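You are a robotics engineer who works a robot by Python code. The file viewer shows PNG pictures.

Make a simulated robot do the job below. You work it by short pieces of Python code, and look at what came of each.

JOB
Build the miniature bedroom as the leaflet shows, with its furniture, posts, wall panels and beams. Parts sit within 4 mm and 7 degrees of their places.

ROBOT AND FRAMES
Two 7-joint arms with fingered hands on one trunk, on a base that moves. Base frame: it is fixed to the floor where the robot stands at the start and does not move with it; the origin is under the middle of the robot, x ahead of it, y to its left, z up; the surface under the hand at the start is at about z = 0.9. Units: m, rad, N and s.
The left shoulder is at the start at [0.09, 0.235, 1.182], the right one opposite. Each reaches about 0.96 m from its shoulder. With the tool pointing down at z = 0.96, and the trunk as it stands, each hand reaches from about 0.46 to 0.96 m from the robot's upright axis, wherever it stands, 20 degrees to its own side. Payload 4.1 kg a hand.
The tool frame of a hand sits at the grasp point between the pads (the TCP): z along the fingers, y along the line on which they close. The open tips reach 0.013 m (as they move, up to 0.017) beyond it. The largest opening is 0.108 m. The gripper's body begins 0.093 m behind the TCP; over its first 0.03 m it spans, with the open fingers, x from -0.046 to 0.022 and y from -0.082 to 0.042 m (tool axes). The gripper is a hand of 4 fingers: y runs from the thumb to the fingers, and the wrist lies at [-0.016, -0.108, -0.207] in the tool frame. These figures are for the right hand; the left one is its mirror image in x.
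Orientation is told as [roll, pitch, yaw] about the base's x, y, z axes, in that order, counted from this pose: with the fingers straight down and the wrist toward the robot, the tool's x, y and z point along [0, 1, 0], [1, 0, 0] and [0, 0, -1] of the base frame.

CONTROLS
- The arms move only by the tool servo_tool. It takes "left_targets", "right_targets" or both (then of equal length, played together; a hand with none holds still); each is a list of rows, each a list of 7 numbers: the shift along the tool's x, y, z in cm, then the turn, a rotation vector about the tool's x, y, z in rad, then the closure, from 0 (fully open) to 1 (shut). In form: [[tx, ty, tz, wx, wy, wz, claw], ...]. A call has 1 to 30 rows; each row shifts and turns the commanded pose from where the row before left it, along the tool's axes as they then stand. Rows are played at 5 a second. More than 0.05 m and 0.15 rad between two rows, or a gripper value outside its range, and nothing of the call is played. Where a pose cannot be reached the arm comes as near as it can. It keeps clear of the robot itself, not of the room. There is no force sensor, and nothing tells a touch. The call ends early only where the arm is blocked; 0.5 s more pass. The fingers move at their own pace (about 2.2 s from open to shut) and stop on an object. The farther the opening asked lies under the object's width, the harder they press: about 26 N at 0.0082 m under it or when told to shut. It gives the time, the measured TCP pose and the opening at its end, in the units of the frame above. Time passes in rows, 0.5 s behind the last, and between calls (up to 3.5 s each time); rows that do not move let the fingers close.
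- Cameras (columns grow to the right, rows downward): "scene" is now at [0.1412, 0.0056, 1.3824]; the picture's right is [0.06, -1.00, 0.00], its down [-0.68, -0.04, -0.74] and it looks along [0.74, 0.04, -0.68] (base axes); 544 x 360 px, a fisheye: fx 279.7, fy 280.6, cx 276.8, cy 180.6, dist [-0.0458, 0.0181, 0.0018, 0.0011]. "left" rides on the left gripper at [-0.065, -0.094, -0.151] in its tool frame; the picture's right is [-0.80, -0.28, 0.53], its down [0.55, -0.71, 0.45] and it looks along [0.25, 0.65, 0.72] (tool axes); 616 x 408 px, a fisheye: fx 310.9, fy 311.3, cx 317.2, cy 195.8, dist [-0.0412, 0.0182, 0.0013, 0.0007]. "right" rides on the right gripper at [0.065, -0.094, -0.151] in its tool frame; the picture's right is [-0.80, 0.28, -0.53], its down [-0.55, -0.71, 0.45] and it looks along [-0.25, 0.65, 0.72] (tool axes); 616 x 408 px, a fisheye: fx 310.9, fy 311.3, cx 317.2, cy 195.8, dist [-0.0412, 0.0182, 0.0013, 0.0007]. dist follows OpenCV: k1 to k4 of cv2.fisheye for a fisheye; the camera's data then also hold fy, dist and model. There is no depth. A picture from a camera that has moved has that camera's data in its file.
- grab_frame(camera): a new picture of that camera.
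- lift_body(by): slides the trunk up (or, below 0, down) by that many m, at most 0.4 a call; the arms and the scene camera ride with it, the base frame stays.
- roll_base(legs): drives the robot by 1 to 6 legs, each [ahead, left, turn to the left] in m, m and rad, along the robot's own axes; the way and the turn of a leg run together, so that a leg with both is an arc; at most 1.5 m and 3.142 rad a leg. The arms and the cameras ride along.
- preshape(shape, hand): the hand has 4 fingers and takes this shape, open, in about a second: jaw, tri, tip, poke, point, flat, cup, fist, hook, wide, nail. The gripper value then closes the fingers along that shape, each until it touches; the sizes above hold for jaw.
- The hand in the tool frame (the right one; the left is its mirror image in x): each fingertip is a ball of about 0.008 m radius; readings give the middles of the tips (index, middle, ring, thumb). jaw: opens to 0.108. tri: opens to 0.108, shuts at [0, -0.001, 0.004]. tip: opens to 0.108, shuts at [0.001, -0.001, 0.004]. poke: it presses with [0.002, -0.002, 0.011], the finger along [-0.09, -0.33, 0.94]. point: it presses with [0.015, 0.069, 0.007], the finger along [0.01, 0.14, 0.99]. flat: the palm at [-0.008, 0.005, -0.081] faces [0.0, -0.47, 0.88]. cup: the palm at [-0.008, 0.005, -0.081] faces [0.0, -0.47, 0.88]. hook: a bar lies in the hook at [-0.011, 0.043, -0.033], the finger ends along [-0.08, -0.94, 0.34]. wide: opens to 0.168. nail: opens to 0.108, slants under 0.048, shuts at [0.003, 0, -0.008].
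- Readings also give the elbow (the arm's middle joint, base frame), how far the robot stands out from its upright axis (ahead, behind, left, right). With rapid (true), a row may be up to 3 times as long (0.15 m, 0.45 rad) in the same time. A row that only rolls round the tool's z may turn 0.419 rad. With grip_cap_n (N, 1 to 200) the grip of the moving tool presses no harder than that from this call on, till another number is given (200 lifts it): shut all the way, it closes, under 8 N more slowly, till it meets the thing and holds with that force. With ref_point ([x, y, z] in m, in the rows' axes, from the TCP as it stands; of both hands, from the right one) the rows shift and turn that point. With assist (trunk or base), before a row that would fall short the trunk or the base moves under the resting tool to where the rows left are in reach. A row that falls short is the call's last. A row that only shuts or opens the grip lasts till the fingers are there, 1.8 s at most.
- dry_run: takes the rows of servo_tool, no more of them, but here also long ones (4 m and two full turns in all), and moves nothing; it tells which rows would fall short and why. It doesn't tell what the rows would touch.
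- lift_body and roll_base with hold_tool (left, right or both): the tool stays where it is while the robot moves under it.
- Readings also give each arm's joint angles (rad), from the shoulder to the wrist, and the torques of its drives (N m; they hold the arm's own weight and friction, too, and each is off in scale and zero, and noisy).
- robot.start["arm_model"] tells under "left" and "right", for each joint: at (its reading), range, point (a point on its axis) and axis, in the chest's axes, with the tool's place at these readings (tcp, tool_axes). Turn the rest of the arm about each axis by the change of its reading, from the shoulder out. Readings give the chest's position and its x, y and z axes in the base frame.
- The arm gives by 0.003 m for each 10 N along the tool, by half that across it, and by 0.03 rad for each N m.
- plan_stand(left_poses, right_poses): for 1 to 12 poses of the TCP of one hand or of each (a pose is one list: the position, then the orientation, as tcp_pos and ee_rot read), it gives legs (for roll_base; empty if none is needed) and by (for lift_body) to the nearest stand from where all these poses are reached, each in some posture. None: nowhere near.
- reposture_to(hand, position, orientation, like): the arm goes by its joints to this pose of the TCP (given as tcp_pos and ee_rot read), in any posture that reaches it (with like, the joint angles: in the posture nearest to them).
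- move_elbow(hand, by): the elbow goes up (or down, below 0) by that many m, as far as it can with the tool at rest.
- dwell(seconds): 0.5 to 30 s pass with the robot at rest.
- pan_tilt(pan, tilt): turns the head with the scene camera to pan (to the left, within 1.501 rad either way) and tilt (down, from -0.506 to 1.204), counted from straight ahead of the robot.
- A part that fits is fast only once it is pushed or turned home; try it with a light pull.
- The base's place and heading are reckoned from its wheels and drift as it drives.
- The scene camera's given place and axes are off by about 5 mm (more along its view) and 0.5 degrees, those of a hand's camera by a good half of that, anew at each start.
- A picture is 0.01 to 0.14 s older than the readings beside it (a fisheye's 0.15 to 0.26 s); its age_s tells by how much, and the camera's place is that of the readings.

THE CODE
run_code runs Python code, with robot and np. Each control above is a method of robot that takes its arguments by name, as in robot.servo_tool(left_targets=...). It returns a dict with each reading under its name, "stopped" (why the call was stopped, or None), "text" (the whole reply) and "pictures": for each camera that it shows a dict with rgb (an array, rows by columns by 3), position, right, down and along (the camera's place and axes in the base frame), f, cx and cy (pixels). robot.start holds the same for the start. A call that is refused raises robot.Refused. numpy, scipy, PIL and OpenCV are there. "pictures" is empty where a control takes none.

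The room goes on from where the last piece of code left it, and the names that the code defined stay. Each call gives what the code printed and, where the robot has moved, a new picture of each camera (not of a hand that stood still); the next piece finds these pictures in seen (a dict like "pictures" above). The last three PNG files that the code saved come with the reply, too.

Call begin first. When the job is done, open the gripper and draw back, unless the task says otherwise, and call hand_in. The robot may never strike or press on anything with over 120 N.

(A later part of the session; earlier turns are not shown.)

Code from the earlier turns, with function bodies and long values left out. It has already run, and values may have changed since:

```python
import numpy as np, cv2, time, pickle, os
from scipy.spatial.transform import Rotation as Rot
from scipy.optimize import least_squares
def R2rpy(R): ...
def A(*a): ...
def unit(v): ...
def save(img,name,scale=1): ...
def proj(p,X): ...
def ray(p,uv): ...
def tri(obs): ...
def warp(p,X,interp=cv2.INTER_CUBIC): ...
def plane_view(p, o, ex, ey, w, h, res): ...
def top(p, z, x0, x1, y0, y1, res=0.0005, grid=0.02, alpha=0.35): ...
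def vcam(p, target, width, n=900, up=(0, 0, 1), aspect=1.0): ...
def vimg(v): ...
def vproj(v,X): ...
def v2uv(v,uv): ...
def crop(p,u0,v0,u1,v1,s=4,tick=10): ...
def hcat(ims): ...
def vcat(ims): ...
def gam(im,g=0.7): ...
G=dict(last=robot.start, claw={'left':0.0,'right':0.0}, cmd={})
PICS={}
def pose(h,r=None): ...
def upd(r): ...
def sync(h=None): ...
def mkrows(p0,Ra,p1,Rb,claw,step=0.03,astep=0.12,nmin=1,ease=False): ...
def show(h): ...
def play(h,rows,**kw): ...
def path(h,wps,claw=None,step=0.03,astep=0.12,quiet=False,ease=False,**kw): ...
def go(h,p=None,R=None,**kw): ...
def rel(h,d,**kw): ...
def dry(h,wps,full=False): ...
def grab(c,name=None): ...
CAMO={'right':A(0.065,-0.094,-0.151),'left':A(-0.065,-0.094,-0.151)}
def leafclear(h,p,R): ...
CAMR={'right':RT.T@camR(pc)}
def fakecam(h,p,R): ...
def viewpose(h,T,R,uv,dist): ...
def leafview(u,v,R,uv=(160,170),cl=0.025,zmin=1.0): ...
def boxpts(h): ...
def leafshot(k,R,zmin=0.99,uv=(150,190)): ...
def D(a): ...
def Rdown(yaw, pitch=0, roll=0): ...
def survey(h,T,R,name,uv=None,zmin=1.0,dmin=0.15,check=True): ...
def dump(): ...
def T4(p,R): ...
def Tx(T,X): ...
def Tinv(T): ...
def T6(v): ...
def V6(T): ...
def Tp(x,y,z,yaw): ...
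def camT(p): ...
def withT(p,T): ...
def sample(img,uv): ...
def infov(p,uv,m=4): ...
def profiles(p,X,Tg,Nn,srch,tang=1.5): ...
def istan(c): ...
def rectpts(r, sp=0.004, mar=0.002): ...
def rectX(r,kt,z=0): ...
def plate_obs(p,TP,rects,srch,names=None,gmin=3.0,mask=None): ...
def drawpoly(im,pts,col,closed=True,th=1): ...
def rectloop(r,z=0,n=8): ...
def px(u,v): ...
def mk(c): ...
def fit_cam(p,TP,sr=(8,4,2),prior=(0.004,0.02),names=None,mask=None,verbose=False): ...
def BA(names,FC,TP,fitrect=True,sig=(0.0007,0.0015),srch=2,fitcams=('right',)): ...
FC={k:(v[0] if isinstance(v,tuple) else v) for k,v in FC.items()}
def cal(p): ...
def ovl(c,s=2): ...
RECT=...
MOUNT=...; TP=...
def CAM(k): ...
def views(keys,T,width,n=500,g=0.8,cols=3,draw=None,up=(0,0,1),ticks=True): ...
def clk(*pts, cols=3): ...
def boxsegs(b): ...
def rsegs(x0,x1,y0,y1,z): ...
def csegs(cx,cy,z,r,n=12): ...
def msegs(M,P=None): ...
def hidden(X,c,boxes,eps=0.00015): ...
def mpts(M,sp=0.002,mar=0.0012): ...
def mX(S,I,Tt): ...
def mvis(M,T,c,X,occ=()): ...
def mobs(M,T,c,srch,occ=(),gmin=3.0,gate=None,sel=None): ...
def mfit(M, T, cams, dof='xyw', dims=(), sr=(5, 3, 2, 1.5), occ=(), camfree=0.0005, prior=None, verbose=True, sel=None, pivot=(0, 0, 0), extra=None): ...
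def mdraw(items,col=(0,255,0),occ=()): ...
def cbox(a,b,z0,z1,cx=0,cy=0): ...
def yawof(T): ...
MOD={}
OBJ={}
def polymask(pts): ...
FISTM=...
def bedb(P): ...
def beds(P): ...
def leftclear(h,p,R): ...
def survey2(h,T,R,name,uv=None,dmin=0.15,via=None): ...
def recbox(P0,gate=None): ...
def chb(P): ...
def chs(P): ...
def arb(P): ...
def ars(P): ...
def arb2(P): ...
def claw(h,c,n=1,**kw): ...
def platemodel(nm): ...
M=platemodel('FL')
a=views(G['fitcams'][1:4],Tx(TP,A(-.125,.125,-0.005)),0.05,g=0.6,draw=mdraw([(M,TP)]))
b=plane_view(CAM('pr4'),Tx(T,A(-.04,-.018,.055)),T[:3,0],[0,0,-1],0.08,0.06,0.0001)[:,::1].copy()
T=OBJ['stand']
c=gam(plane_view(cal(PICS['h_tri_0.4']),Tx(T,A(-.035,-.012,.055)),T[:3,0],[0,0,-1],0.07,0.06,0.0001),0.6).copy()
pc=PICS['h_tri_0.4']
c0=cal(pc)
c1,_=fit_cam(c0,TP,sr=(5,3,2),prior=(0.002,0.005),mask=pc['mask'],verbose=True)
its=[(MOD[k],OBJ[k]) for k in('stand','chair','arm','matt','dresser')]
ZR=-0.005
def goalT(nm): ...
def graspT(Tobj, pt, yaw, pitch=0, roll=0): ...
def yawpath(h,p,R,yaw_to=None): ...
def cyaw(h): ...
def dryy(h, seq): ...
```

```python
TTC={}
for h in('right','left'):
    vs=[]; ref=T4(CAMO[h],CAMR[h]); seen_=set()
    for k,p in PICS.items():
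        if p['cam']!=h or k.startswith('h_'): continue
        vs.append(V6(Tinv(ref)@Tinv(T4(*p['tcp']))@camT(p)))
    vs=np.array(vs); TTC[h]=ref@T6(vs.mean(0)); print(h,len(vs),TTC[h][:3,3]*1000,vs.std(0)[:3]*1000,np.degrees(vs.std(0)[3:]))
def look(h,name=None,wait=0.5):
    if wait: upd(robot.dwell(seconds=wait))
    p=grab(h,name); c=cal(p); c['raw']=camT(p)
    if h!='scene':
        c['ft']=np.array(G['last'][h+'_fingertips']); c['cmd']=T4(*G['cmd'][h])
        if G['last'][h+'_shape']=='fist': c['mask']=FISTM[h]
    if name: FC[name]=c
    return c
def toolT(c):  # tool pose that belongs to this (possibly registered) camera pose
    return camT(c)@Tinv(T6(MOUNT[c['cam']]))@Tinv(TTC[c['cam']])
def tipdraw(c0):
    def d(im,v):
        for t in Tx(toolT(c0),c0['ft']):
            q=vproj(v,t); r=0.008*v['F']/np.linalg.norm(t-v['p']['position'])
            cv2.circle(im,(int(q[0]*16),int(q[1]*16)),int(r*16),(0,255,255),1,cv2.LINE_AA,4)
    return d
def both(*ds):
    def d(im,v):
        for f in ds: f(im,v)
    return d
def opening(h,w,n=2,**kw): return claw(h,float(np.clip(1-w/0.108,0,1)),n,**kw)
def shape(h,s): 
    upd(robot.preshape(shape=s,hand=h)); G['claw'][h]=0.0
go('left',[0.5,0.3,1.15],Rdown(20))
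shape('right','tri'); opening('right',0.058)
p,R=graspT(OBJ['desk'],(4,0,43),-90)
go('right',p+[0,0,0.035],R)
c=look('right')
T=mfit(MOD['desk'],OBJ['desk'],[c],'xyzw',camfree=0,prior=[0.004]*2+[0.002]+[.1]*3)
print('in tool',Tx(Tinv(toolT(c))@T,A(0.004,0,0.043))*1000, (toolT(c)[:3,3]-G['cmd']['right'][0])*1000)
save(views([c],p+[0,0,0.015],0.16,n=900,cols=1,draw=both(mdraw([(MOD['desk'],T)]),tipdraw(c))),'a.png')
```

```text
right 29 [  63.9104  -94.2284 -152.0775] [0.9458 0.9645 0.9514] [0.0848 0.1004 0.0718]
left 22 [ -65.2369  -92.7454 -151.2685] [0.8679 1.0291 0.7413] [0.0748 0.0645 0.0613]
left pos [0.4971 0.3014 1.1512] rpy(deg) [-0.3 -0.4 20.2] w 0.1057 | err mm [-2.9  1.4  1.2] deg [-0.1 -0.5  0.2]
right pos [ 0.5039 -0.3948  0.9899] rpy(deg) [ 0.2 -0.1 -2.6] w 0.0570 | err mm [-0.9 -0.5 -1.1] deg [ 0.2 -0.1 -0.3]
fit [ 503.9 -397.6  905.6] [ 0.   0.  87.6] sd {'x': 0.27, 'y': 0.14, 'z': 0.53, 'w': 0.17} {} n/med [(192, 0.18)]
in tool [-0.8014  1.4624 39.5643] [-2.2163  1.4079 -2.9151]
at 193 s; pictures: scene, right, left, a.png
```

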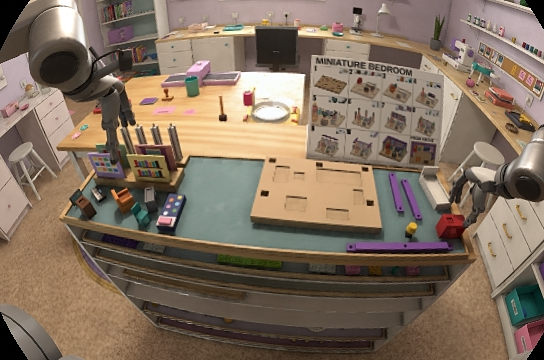

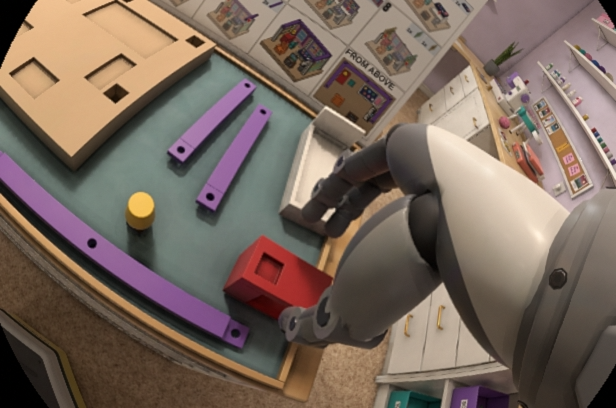

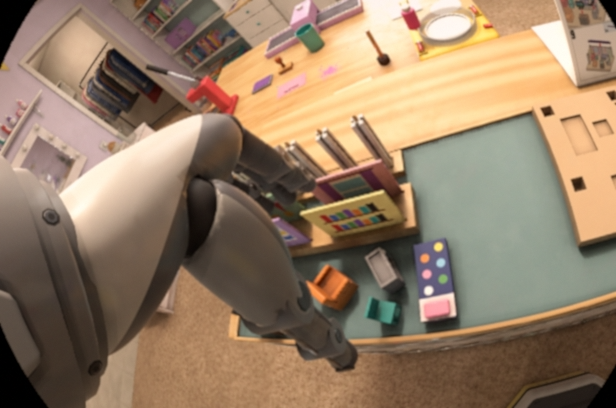

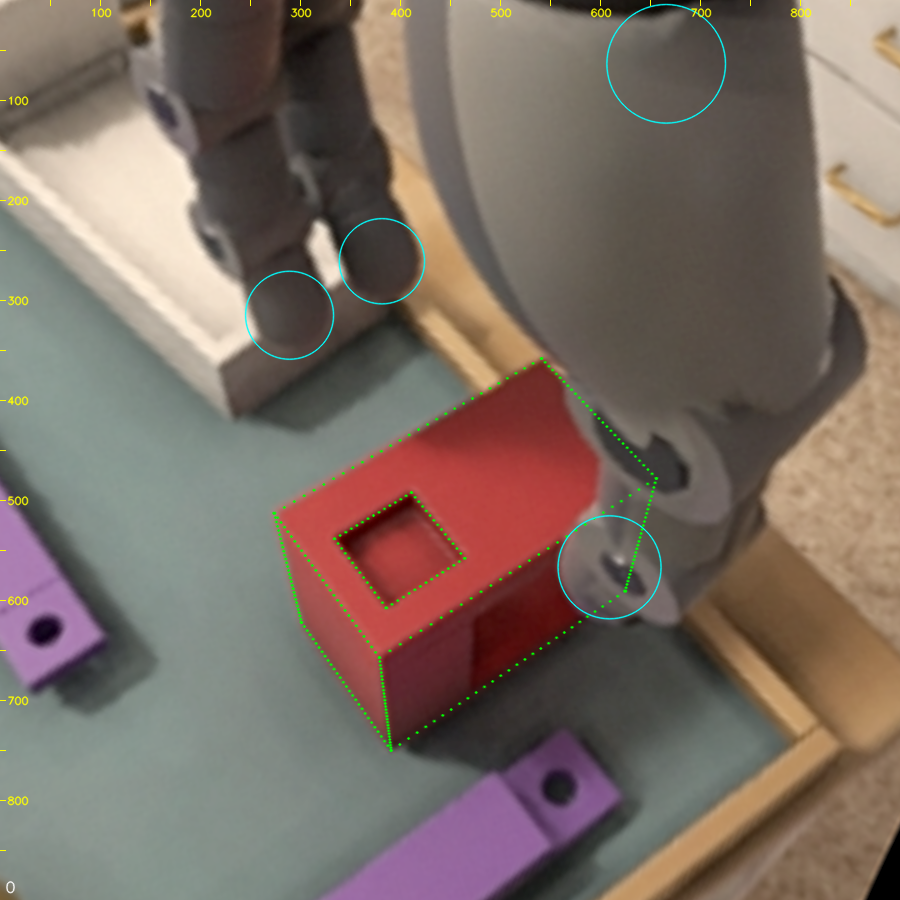

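```python
def approach(h,c,T,pt,yaw,pitch=0,roll=0):
    # commanded pose that puts the tool at the grasp, as measured relative to the tool in picture c
    p,R=graspT(T,pt,yaw,pitch,roll); Tc=c['cmd']@Tinv(toolT(c))@T4(p,R)
    return Tc[:3,3],Tc[:3,:3]
p,R=approach('right',c,T,(4,0,43),-90)
path('right',[(p+[0,0,0.02],R),(p,R,0.008)])
c=look('right')
T=mfit(MOD['desk'],T,[c],'xyzw',camfree=0,prior=[0.004]*2+[0.003]+[.1]*3)
print('in tool',Tx(Tinv(toolT(c))@T,A(0.004,0,0.043))*1000, (toolT(c)[:3,3]-G['cmd']['right'][0])*1000)
print('tips in obj',Tx(Tinv(T)@toolT(c),c['ft'])*1000)
save(views([c],p+[0,0,-0.015],0.14,n=700,cols=1,draw=both(mdraw([(MOD['desk'],T)]),tipdraw(c))),'a.png')
```

```text
right pos [ 0.5053 -0.3943  0.9536] rpy(deg) [ 0.2 -0.1 -2.1] w 0.0570 | err mm [-1.   0.8 -1.6] deg [ 0.4 -0.1 -0. ]
fit [ 505.8 -396.7  908.2] [ 0.   0.  87.8] sd {'x': 0.3, 'y': 0.14, 'z': 0.49, 'w': 0.17} {} n/med [(172, 0.17)]
in tool [-0.3058  1.8899  3.6469] [-2.2281  2.7954 -0.3736]
tips in obj [[ 14.6175 -33.9776  41.9137]
 [ -5.8801 -35.1423  42.2459]
 [-23.4372   9.2619 106.5466]
 [  0.681   38.7801  43.5002]]
at 194 s; pictures: scene, right, a.png
```

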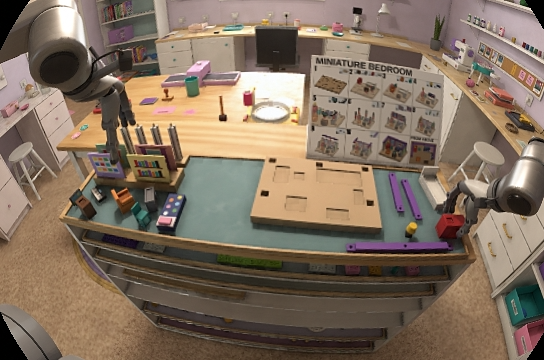

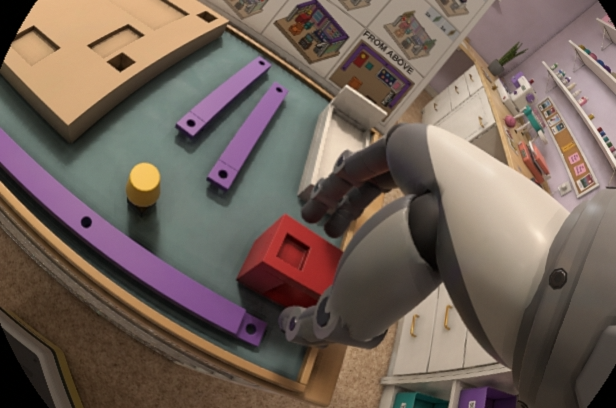

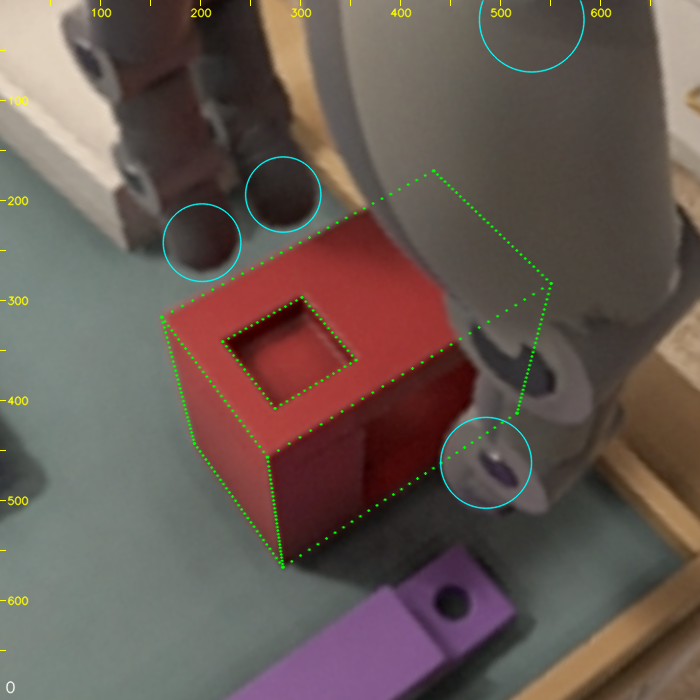

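```python
p,R=approach('right',c,T,(4,0,43.5),-90)
go('right',p,R)
opening('right',0.042,1)
r=claw('right',1.0,3,grip_cap_n=10); print(r['right_gripper_width'],r['right_fingertips'])
c=look('right'); T1=mfit(MOD['desk'],T,[c],'xyzuvw',camfree=0,prior=[0.004]*2+[0.003]+[.05]*3)
print('tips in obj',Tx(Tinv(T1)@toolT(c),c['ft'])*1000)
H0=Tinv(toolT(c))@T1
rel('right',[0,0,0.025],step=0.008)
c2=look('right'); T2=mfit(MOD['desk'],toolT(c2)@H0,[c2],'xyzuvw',camfree=0,prior=[0.004]*2+[0.003]+[.05]*3)
HELD={'right':Tinv(toolT(c2))@T2}
print(V6(Tinv(H0)@HELD['right'])*[1000,1000,1000,57.3,57.3,57.3])
save(np.hstack([views([c],p+[0,0,-0.015],0.14,n=600,cols=1,draw=both(mdraw([(MOD['desk'],T1)]),tipdraw(c))),views([c2],p+[0,0,0.01],0.14,n=600,cols=1,draw=both(mdraw([(MOD['desk'],T2)]),tipdraw(c2)))]),'a.png')
```

```text
right pos [ 0.5061 -0.3937  0.9553] rpy(deg) [-0.3 -0.1 -2.2] w 0.0570 | err mm [-2.1  1.8 -0.4] deg [ 0.1 -0.1  0.1]
0.0328 [[0.0091, 0.0221, 0.0034], [-0.0101, 0.0223, 0.004], [-0.0276, -0.0082, -0.0645], [-0.0023, -0.025, 0.0036]]
fit [ 504.9 -397.   908.7] [ 0.7  0.  87.2] sd {'x': 0.46, 'y': 0.17, 'z': 0.61, 'u': 0.17, 'v': 0.29, 'w': 0.2} {} n/med [(166, 0.16)]
tips in obj [[ 12.952  -22.7888  43.6455]
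 [ -6.2476 -23.2033  43.1514]
 [-23.4638   5.6068 116.6586]
 [  1.0419  24.1789  42.871 ]]
right pos [ 0.5061 -0.3956  0.9799] rpy(deg) [-0.3 -0.1 -2.2] w 0.0319 | err mm [-2.1 -0.1 -0.8] deg [ 0.1 -0.1  0.1]
fit [ 502.9 -396.3  931.4] [ 1.1 -0.3 87.3] sd {'x': 0.31, 'y': 0.14, 'z': 0.53, 'u': 0.18, 'v': 0.22, 'w': 0.19} {} n/med [(168, 0.16)]
[ 0.4355  0.5352  0.3922  0.2661 -0.2696  0.0696]
at 200 s; pictures: scene, right, a.png
```

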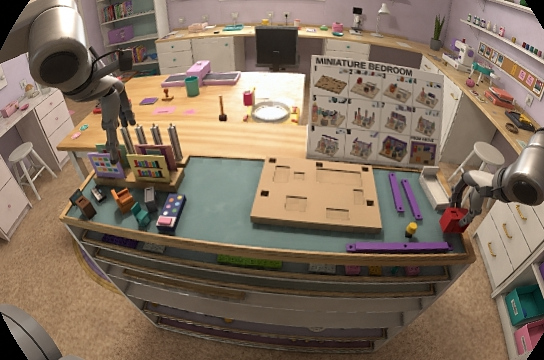

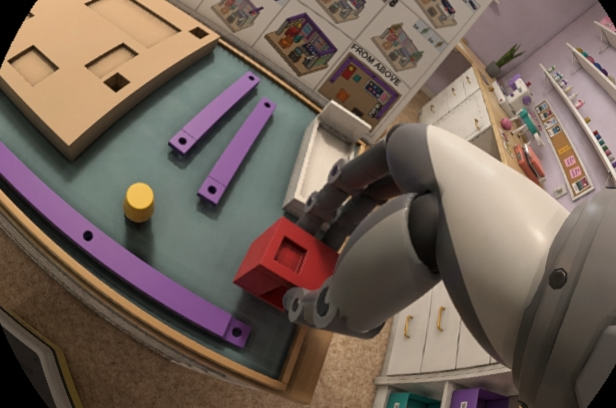

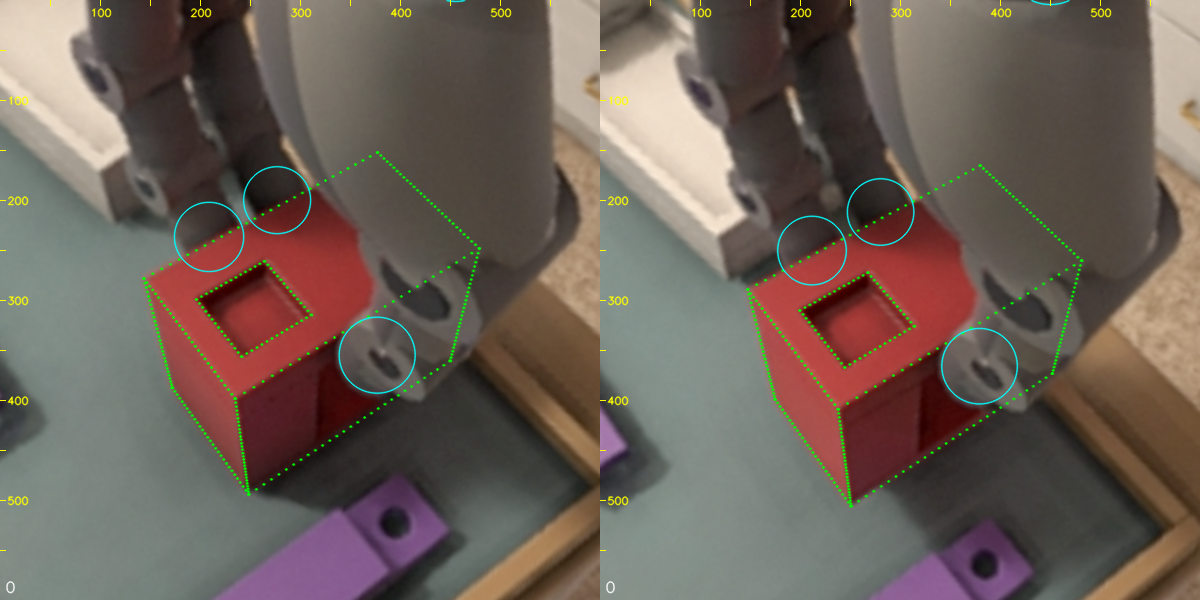

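```python
def obspose(h,T,az,el,dist,spin=0,uv=None):
    if uv is None: uv=(520,185) if h=='left' else (115,185)
    d=A(np.cos(D(el))*np.cos(D(az)),np.cos(D(el))*np.sin(D(az)),-np.sin(D(el)))
    rt=ray(fakecam(h,np.zeros(3),np.eye(3)),uv); f=A(0.01 if h=='left' else -0.01,0,-0.03)-CAMO[h]; f=unit(f-rt*(f@rt))
    side=unit(np.cross([0,0,1],d))*(1 if h=='left' else -1); upv=unit(np.array([0,0,1.])-d*d[2])
    g=side*np.cos(D(spin))+upv*np.sin(D(spin))
    R=np.c_[d,g,np.cross(d,g)]@np.c_[rt,f,np.cross(rt,f)].T
    return np.array(T)-d*dist-R@CAMO[h],R
def handinfo(h,p,R):
    w=p+R@A(-0.016 if h=='right' else 0.016,-0.108,-0.207); b=p+boxpts(h)@R.T
    return 'tcp %s rpy %s wrist %s cam %s zmin %.3f'%(np.round(p,3),np.round(np.degrees(R2rpy(R))),np.round(w,3),np.round(p+R@CAMO[h],3),b[:,2].min())
def tool_for(h,Tobj):
    T=Tobj@Tinv(HELD[h]); return T[:3,3],T[:3,:3]
def up(T,dz): T=T.copy(); T[2,3]+=dz; return T
Tg=goalT('desk'); p,R=tool_for('right',up(Tg,0.025))
p0,Ra=G['cmd']['right']
path('right',[(A(p0[0],p0[1],1.05),None),(A(p[0],p[1],1.05),R),(p,R,0.015)],step=0.025,astep=0.1)
print(G['last']['right_elbow'])
shape('left','fist')
for az,el,sp in[(-20,30,0),(-20,35,-15),(-35,30,0),(0,30,0)]:
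    po,Ro=obspose('left',Tg[:3,3]+[0,0,0.01],az,el,0.22,sp); print(handinfo('left',po,Ro),dryy('left',[(po,Ro)]))
```

```text
right pos [0.6677 0.017  1.0002] rpy(deg) [ -0.3  -0.8 -93.6] w 0.0312 | err mm [-2.5 -1.1  1.2] deg [ 0.2 -0.3  0.1]
[0.4494, -0.1217, 1.2798]
tcp [0.643 0.155 0.965] rpy [ -8. -33.   9.] wrist [0.438 0.165 1.078] cam [0.488 0.085 1.048] zmin 0.938 every row is in reach
tcp [0.627 0.154 0.946] rpy [-16. -21.  21.] wrist [0.441 0.159 1.088] cam [0.498 0.081 1.064] zmin 0.922 every row is in reach
tcp [0.679 0.157 0.965] rpy [ -8. -33.  -6.] wrist [0.483 0.219 1.078] cam [0.511 0.129 1.048] zmin 0.938 every row is in reach
tcp [0.598 0.139 0.965] rpy [ -8. -33.  29.] wrist [0.402 0.078 1.078] cam [0.476 0.019 1.048] zmin 0.938 every row is in reach
at 207 s; pictures: scene, right, left
```

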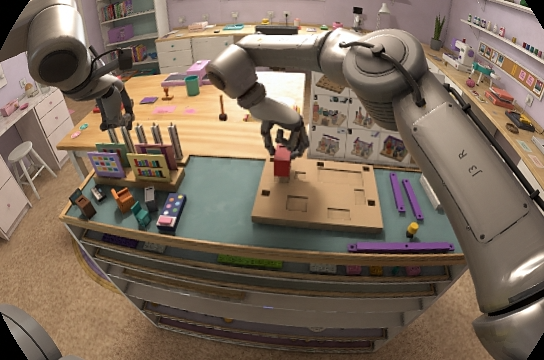

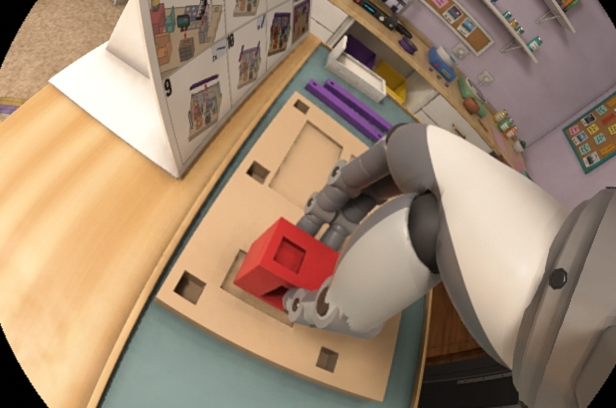

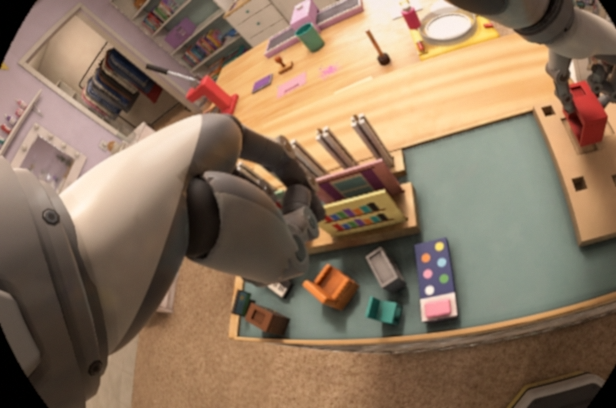

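```python
lib5=r'''
PLACED={}
def occl(): return [(MOD[k],T) for k,T in PLACED.items()]
def handmask(c):
    # the camera's own hand: palm and thumb polygon, and capsules about the finger links
    h=c['cam']
    if 'mask' in c and c['mask'] is not None: return c['mask']
    m=np.zeros((408,616),np.uint8)
    if h=='scene': return np.zeros((360,544),bool)
    poly={'right':[(616,180),(570,200),(500,150),(430,118),(385,122),(378,190),(345,235),(325,280),(340,335),(390,345),(440,300),(505,375),(510,408),(616,408)],
          'left':[(0,160),(65,180),(195,108),(240,112),(248,180),(280,230),(300,275),(290,325),(235,330),(185,275),(108,355),(100,408),(0,408)]}[h]
    cv2.fillPoly(m,[np.array(poly,np.int32)],1); Tt=toolT(c); sx=1 if h=='right' else -1
    def cap(a,b,r):
        for s in np.linspace(0,1,10):
            X=Tx(Tt,a+(b-a)*s); q=proj(c,X); cv2.circle(m,(int(q[0]),int(q[1])),int(r*315/np.linalg.norm(X-c['position']))+1,1,-1)
    for i,t in enumerate(c['ft']):
        if t[2]<-0.03: continue
        if i<3:
            a=t+A(0,0.012,-0.018); b=A(t[0],0.55*t[1]+0.026,-0.042); cap(t,a,0.0078); cap(a,b,0.009); cap(b,A(t[0],0.03,-0.09),0.0105)
        else:
            a=t+A(0,-0.009,-0.018); b=A(t[0]-0.002*sx,0.5*t[1]-0.024,-0.048); cap(t,a,0.0085); cap(a,b,0.0105); cap(b,A(0,-0.03,-0.085),0.015)
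    return m>0
def register(c,sr=(5,2.5,1.5),extra=(),verbose=True,prior=(0.0015,0.003),useobj=True):
    c['mask']=handmask(c); T0=camT(c); v=np.zeros(6); RR=np.array(list(RECT.values()))
    names=[k for k in RECT if k not in PLACED]; oc=occl()+list(extra)
    for s in sr:
        cc=withT(c,T0@T6(v)); ob=plate_obs(cc,TP,RECT,s,names,mask=c['mask'])
        X=Tx(TP,rectX(RR[ob[:,0].astype(int)],ob[:,1:3])); ok=np.ones(len(X),bool)
        for M2,T2 in oc: ok&=~hidden(Tx(Tinv(T2),X),Tx(Tinv(T2),cc['position']),M2['boxes'](M2['P']),eps=-0.0015)
        X=X[ok]; O=ob[ok][:,3:8]; npl=len(X)
        if useobj:
            for k,T in PLACED.items():
                o=mobs(MOD[k],T,cc,s,[(MOD[j],PLACED[j]) for j in PLACED if j!=k]+list(extra)+[(PLATE,TP)])
                if len(o): o[:,6]*=0.45; X=np.vstack([X,Tx(T,mX(msegs(MOD[k]),o[:,0].astype(int),o[:,1]))]); O=np.vstack([O,o[:,2:7]])
        sg=max(0.3,0.25*s)
        def f(v,raw=False):
            e=((proj(withT(c,T0@T6(v)),X)-O[:,:2])*O[:,2:4]).sum(1)
            if raw: return e
            return np.r_[np.sign(e)*np.sqrt(np.log1p((e/sg)**2))*O[:,4]*0.8,v[:3]/prior[0],v[3:]/prior[1]]
        o=least_squares(f,v,x_scale=[.001]*3+[.005]*3,max_nfev=25); v=o.x
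    e=f(v,True)
    if verbose: print('reg',c['cam'],'n',npl,len(X)-npl,'med %.2f'%np.median(np.abs(e[:npl])) if npl else '','dv',np.round(v[:3]*1000,1),np.round(np.degrees(v[3:]),2))
    c2=withT(c,T0@T6(v)); c2['fixed']=True; return c2
PLATE=dict(P={},boxes=lambda P:[(-198.1,12.95,-145.1,145.05,-24,0)],segs=lambda P:sum([rsegs(r[0]-r[2]/2,r[0]+r[2]/2,r[1]-r[3]/2,r[1]+r[3]/2,0.05) for r in np.array(list(RECT.values()))*1000],[]))
def relerr(T,Tg,pt=(0,0,0)):
    E=Tinv(Tg)@T; return np.r_[Tx(E,np.array(pt)*0.001)*1000-np.array(pt),np.degrees(Rot.from_matrix(E[:3,:3]).as_rotvec())]
def other(h): return 'left' if h=='right' else 'right'
def measure(h,nm,Tg,two=True,wait=0.5,sr=(4,2.5,1.5),width=0.11,img='a.png',g=0.7,dims=(),pivot=(0,0,20),center=(0,0,10),prior=None,n=640,xdraw=(),verbose=False):
    c=look(h,wait=wait); M=MOD[nm]; T=toolT(c)@HELD[h]
    cs=[register(c,extra=[(M,T)],verbose=verbose)]; T=toolT(cs[0])@HELD[h]
    if two: cs.append(register(look(other(h),wait=0),extra=[(M,T)],verbose=verbose))
    oc=occl()+[(PLATE,TP)]
    T=mfit(M,T,cs,'xyzuvw',dims,sr=sr,camfree=0.0005,prior=prior or [0.002]*3+[0.03]*3,occ=oc,pivot=pivot,verbose=verbose)
    Hn=Tinv(toolT(cs[0]))@T; slip=V6(Tinv(HELD[h])@Hn)*([1000]*3+[57.3]*3); HELD[h]=Hn
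    print(nm,'vs goal',np.round(relerr(T,Tg),2),'| slip',np.round(slip,1))
    G['meas']=(cs,T)
    if img: save(views(cs,Tx(T,np.array(center)*0.001),width,n=n,cols=2,g=g,draw=both(mdraw([(M,T)],occ=oc),mdraw([(PLATE,TP,(0,128,255))],occ=occl()+[(M,T)]),*xdraw)),img)
    return T
def correct(h,T,Tw,rot=True,gain=1.0,**kw):
    # move the hand so that the held thing goes from T to Tw
    p,R=G['cmd'][h]
    if rot: dT=Tw@Tinv(T); p2=Tx(dT,p); R2=dT[:3,:3]@R
    else: p2=p+(Tw[:3,3]-T[:3,3])*gain; R2=R
    kw.setdefault('step',0.005); kw.setdefault('quiet',True)
    return go(h,p2,R2,**kw)
'''
open('lib5.py','w').write(lib5); exec(lib5)
po,Ro=obspose('left',Tg[:3,3]+[0,0,0.01],0,32,0.23,5); print(handinfo('left',po,Ro))
path('left',[((0.5,0.24,1.08),Ro),(po,Ro)])
T=measure('right','desk',Tg,verbose=True)
```

```text
tcp [0.596 0.139 0.982] rpy [ -2. -33.  24.] wrist [0.401 0.079 1.096] cam [0.472 0.019 1.059] zmin 0.958
left pos [0.4971 0.2521 1.0949] rpy(deg) [ -1.4 -26.4  23.1] w 0.0000 | err mm [-98.9 112.7 113.1] deg [-2.   6.1 -0.4]
reg right n 198 0 med 0.10 dv [-0.4  0.7 -0.1] [0.09 0.03 0.  ]
reg left n 82 0 med 0.12 dv [-0.2 -0.9 -0.2] [ 0.03 -0.04 -0.1 ]
fit [664.5  18.8 953.3] [-0.8  0.9 -3.7] sd {'x': 0.09, 'y': 0.1, 'z': 0.16, 'u': 0.16, 'v': 0.15, 'w': 0.14} {} n/med [(149, 0.17), (180, 0.34)]
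desk vs goal [-2.34 -0.7  25.67 -0.79  0.9   0.47] | slip [-0.4 -0.1  0.5 -0.9  1.   0.5]
at 211 s; pictures: scene, left, a.png
```

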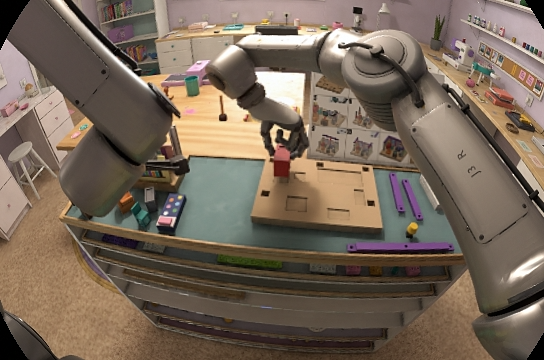

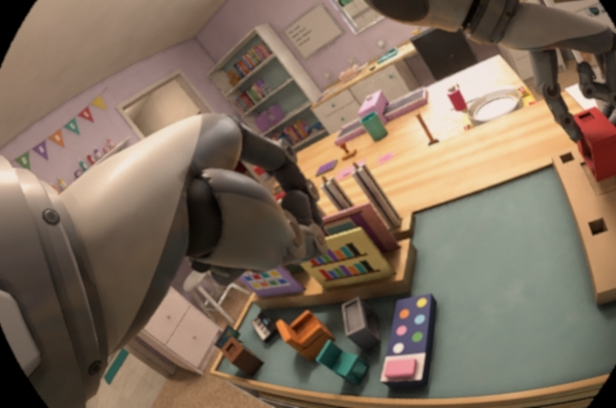

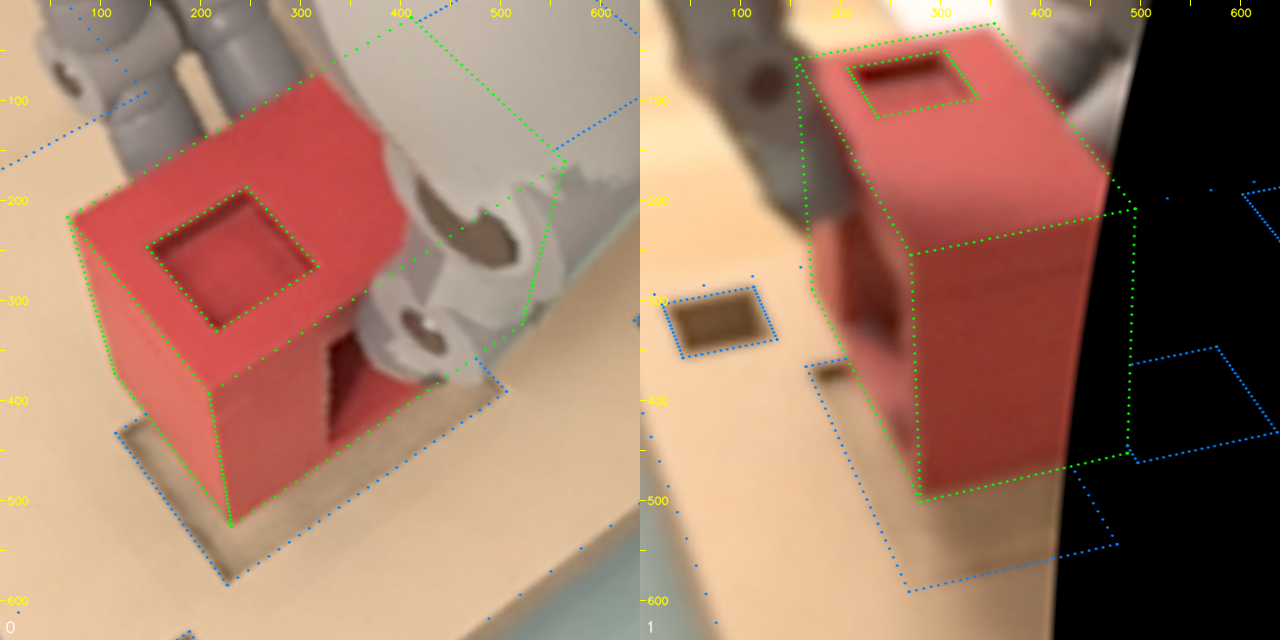

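```python
def play(h,rows,**kw):
    r=None
    for i in range(0,len(rows),30):
        r=upd(robot.servo_tool(**{h+'_targets':rows[i:i+30]},**kw)); G['text']=r['text']
        odd=[l for l in r['text'].split('\n') if not l.startswith(('time_s','left_','right_','trunk travel','robot x','stands out','chest','head pan','right joints allow','left joints allow'))]
        if odd: print('NOTE:',odd)
        if r.get('stopped') or any('short' in l for l in odd): r['stopped']=r.get('stopped') or 'short'; break
    return r
sync('left'); print(G['last']['left_joint angles'],G['last']['left_elbow'])
print(dry('left',[(po,Ro)]))
print(dry('left',[(po+[0,0.0,0.08],None),(po,Ro)]))
```

```text
[2.693, 0.824, -2.543, 2.522, -2.224, 1.159, -0.545] [0.2501, 0.3068, 1.5432]
every row is in reach
left fingertips at the last pose, as now bent (base frame): [[0.605, 0.134, 1.001], [0.555, 0.136, 1.03], [0.544, 0.148, 1.033], [0.602, 0.134, 1.015]]
every row is in reach
left fingertips at the last pose, as now bent (base frame): [[0.605, 0.134, 1.001], [0.555, 0.136, 1.03], [0.544, 0.148, 1.033], [0.602, 0.134, 1.015]]
at 211 s; pictures: scene
```

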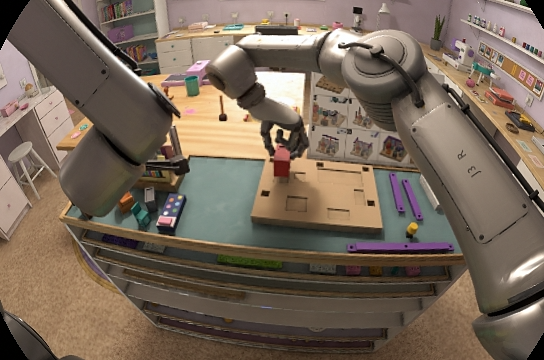

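```python
go('left',po+[-0.02,0.03,0.06],Ro)
go('left',po,Ro)
print(G['last']['left_joint angles'],G['last']['left_elbow'])
T=measure('right','desk',Tg,verbose=True)
```

```text
left pos [0.5802 0.1701 1.0429] rpy(deg) [ -2.  -32.6  23.5] w 0.0000 | err mm [4.2 0.7 1.1] deg [-0.1  0.2 -0.3]
left pos [0.5965 0.141  0.9813] rpy(deg) [ -1.9 -32.7  23.5] w 0.0000 | err mm [ 0.5  1.6 -0.5] deg [-0.   0.2 -0.3]
[2.166, 0.489, -2.225, 2.14, -2.285, 1.508, -0.466] [0.4144, 0.2171, 1.4018]
reg right n 197 0 med 0.10 dv [ 0.8  0.9 -0.5] [0.05 0.16 0.05]
reg left n 126 0 med 0.15 dv [-1.4 -0.5 -1. ] [-0.02  0.01 -0.02]
fit [664.6  19.1 953.7] [-0.5  1.4 -3.8] sd {'x': 0.09, 'y': 0.08, 'z': 0.1, 'u': 0.15, 'v': 0.11, 'w': 0.12} {} n/med [(149, 0.18), (135, 0.22)]
desk vs goal [-2.28 -0.48 26.08 -0.44  1.37  0.38] | slip [-0.2  0.7  0.5  0.3  0.5 -0.1]
at 215 s; pictures: scene, left, a.png
```

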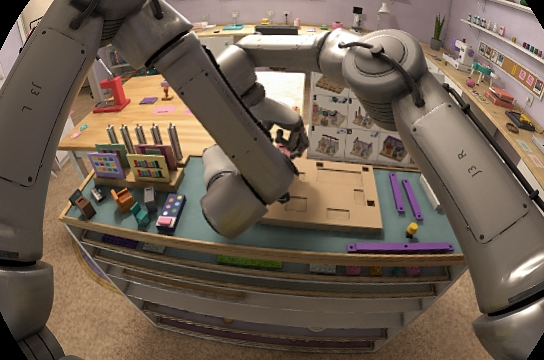

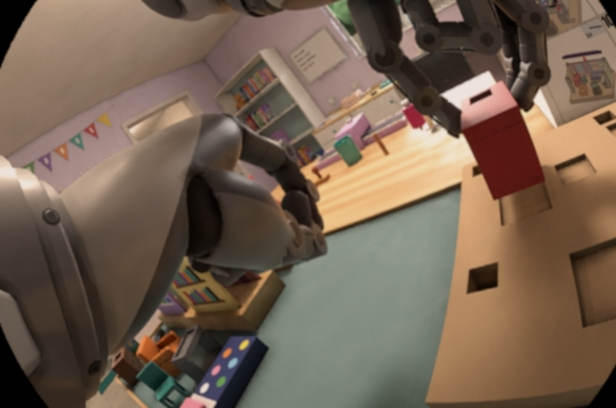

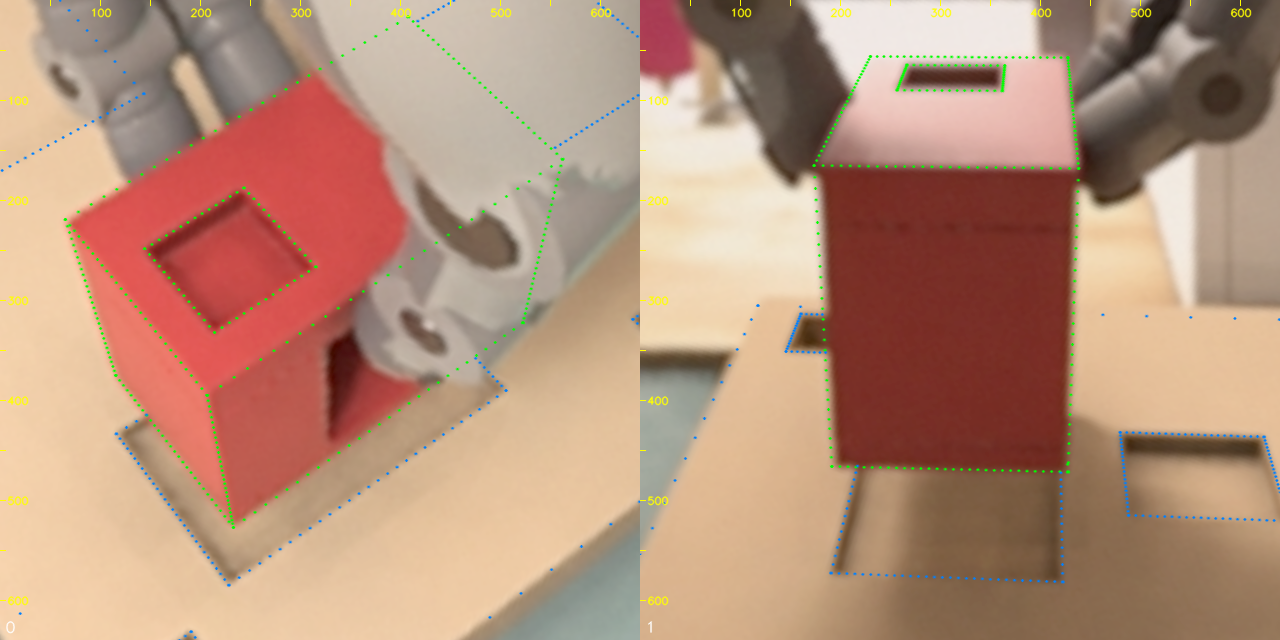

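```python
cs=G['meas'][0]
_prof=profiles
for gm in(1.0,2.2):
    def profiles(p,X,Tg_,Nn,srch,tang=1.5,gm=gm):
        q=dict(p,rgb=(255*(p['rgb']/255.)**gm).astype(np.float32)); return _prof(q,X,Tg_,Nn,srch,tang)
    for c in cs:
        M=dict(MOD['desk'],gate=None); mfit(M,T,[c],'xy',('b','ra','rb'),sr=(1.5,1.2),camfree=0)
profiles=_prof
correct('right',T,up(Tg,0.008))
T=measure('right','desk',Tg)
```

```text
fit [664.6  19.1 953.7] [-0.5  1.4 -3.8] sd {'x': 0.05, 'y': 0.06} {'b': '35.66(0.15)', 'ra': '17.39(0.26)', 'rb': '17.20(0.19)'} n/med [(149, 0.13)]
fit [664.7  19.  953.7] [-0.5  1.4 -3.8] sd {'x': 0.12, 'y': 0.05} {'b': '35.35(0.10)', 'ra': '15.18(0.85)', 'rb': '16.68(0.29)'} n/med [(178, 0.19)]
fit [664.7  19.  953.7] [-0.5  1.4 -3.8] sd {'x': 0.05, 'y': 0.06} {'b': '35.93(0.15)', 'ra': '17.56(0.21)', 'rb': '17.52(0.19)'} n/med [(150, 0.19)]
fit [665.3  19.1 953.7] [-0.5  1.4 -3.8] sd {'x': 0.17, 'y': 0.04} {'b': '35.37(0.10)', 'ra': '18.64(0.71)', 'rb': '17.60(0.19)'} n/med [(178, 0.19)]
desk vs goal [-0.51  0.01  8.32 -0.16  0.22  0.11] | slip [-0.  -0.   0.  -0.1  0.1  0.1]
at 216 s; pictures: scene, right, a.png
```

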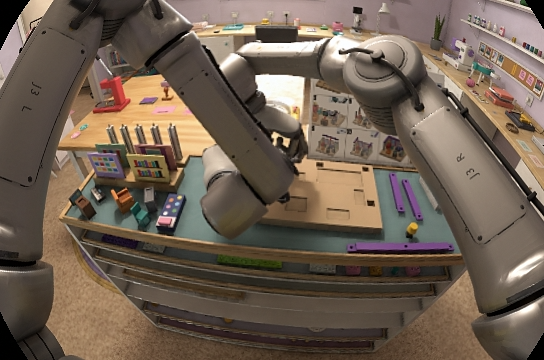

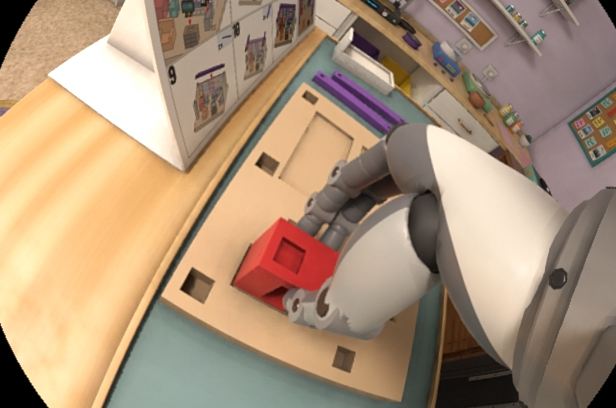

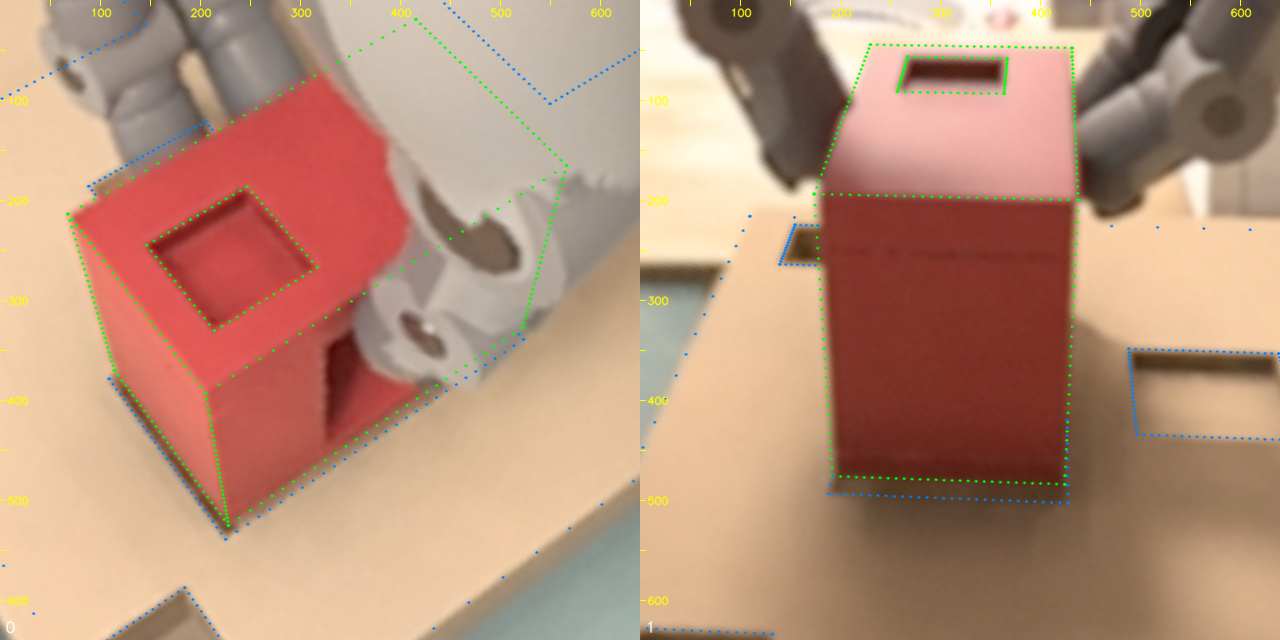

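```python
correct('right',T,up(Tg,0.0065),rot=False)
T=measure('right','desk',Tg,img=None)
correct('right',T,up(Tg,0.0025),rot=False,step=0.002)
T=measure('right','desk',Tg)
```

```text
desk vs goal [0.65 0.99 6.9  0.8  0.05 0.34] | slip [ 0.3  0.8  0.   1.  -0.2  0.2]
desk vs goal [-0.75 -0.23  2.22  0.15  0.27  0.18] | slip [-0.3 -0.5  0.  -0.6  0.2 -0.2]
at 219 s; pictures: scene, right, a.png
```

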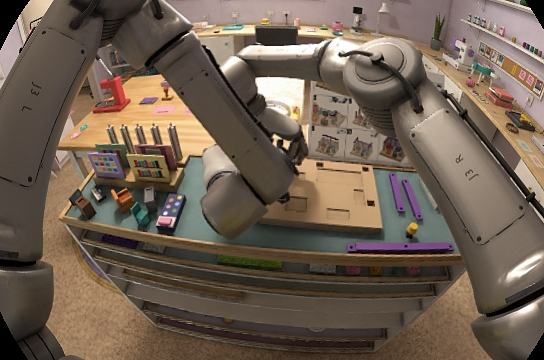

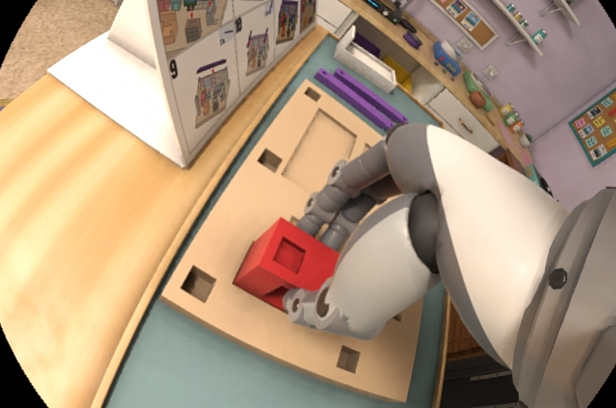

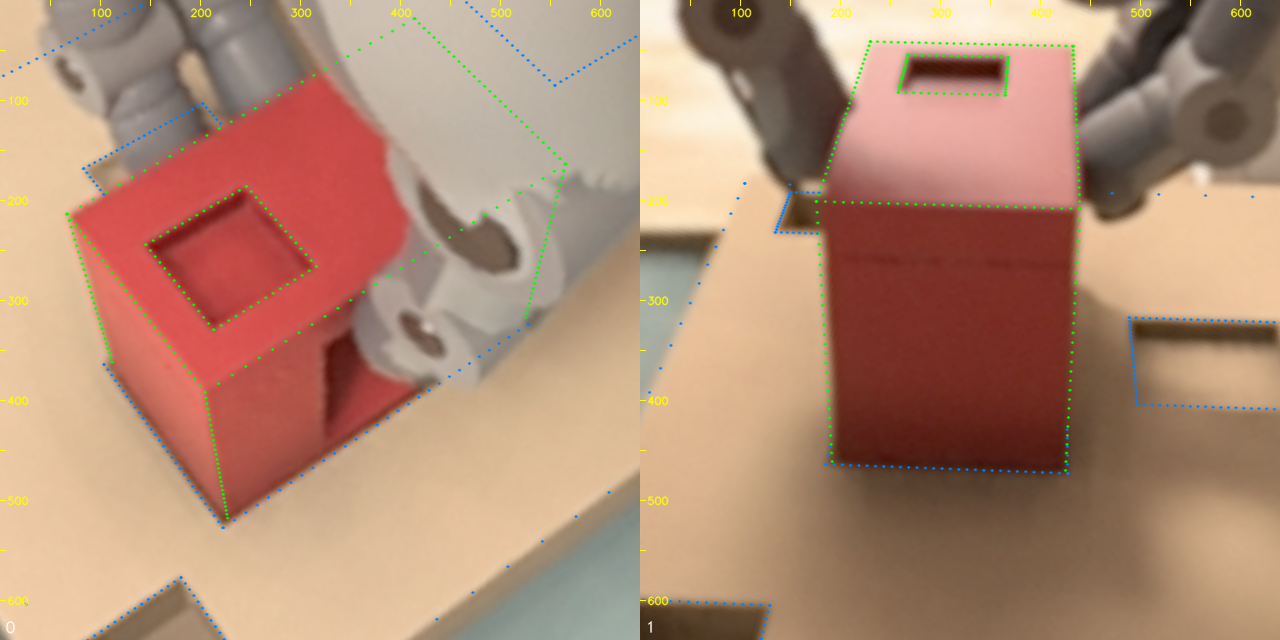

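```python
correct('right',T,up(Tg,-0.0003)@Tp(-0.0003,0,0,0),rot=False,step=0.0015)
T=measure('right','desk',Tg,img=None,sr=(2,1.5))
opening('right',0.05,2)
rel('right',[0,0,0.05],step=0.012)
def verify(nm,Tg,hs=('right','left'),T0=None,width=0.11,img='a.png',g=0.7,center=(0,0,15),dof='xyzuvw',n=640,sr=(3,2,1.5),store=True):
    M=MOD[nm]; T0=Tg if T0 is None else T0; PLACED[nm]=T0
    cs=[register(look(h,wait=0.5 if i==0 else 0),verbose=False) for i,h in enumerate(hs)]; del PLACED[nm]
    oc=occl()+[(PLATE,TP)]
    T=mfit(M,T0,cs,dof,sr=sr,camfree=0.0005,prior=[0.002]*3+[0.02]*3,occ=oc,pivot=(0,0,20),verbose=False)
    print(nm,'final vs goal',np.round(relerr(T,Tg),2))
    if store: PLACED[nm]=T
    if img: save(views(cs,Tx(T,np.array(center)*0.001),width,n=n,cols=2,g=g,draw=mdraw([(M,T)],occ=oc)),img)
    return T
T=verify('desk',Tg)
```

```text
desk vs goal [ 0.11 -0.42  1.04 -0.16  0.19 -0.03] | slip [ 0.  -0.1  0.3 -0.3 -0.1 -0.2]
right pos [0.6715 0.0162 1.0221] rpy(deg) [  0.8  -0.5 -94. ] w 0.0499 | err mm [-0.2 -1.  -0.2] deg [ 0.1 -0.   0. ]
desk final vs goal [ 0.1  -0.35  1.01 -0.1   0.12  0.02]
at 225 s; pictures: scene, right, a.png
```

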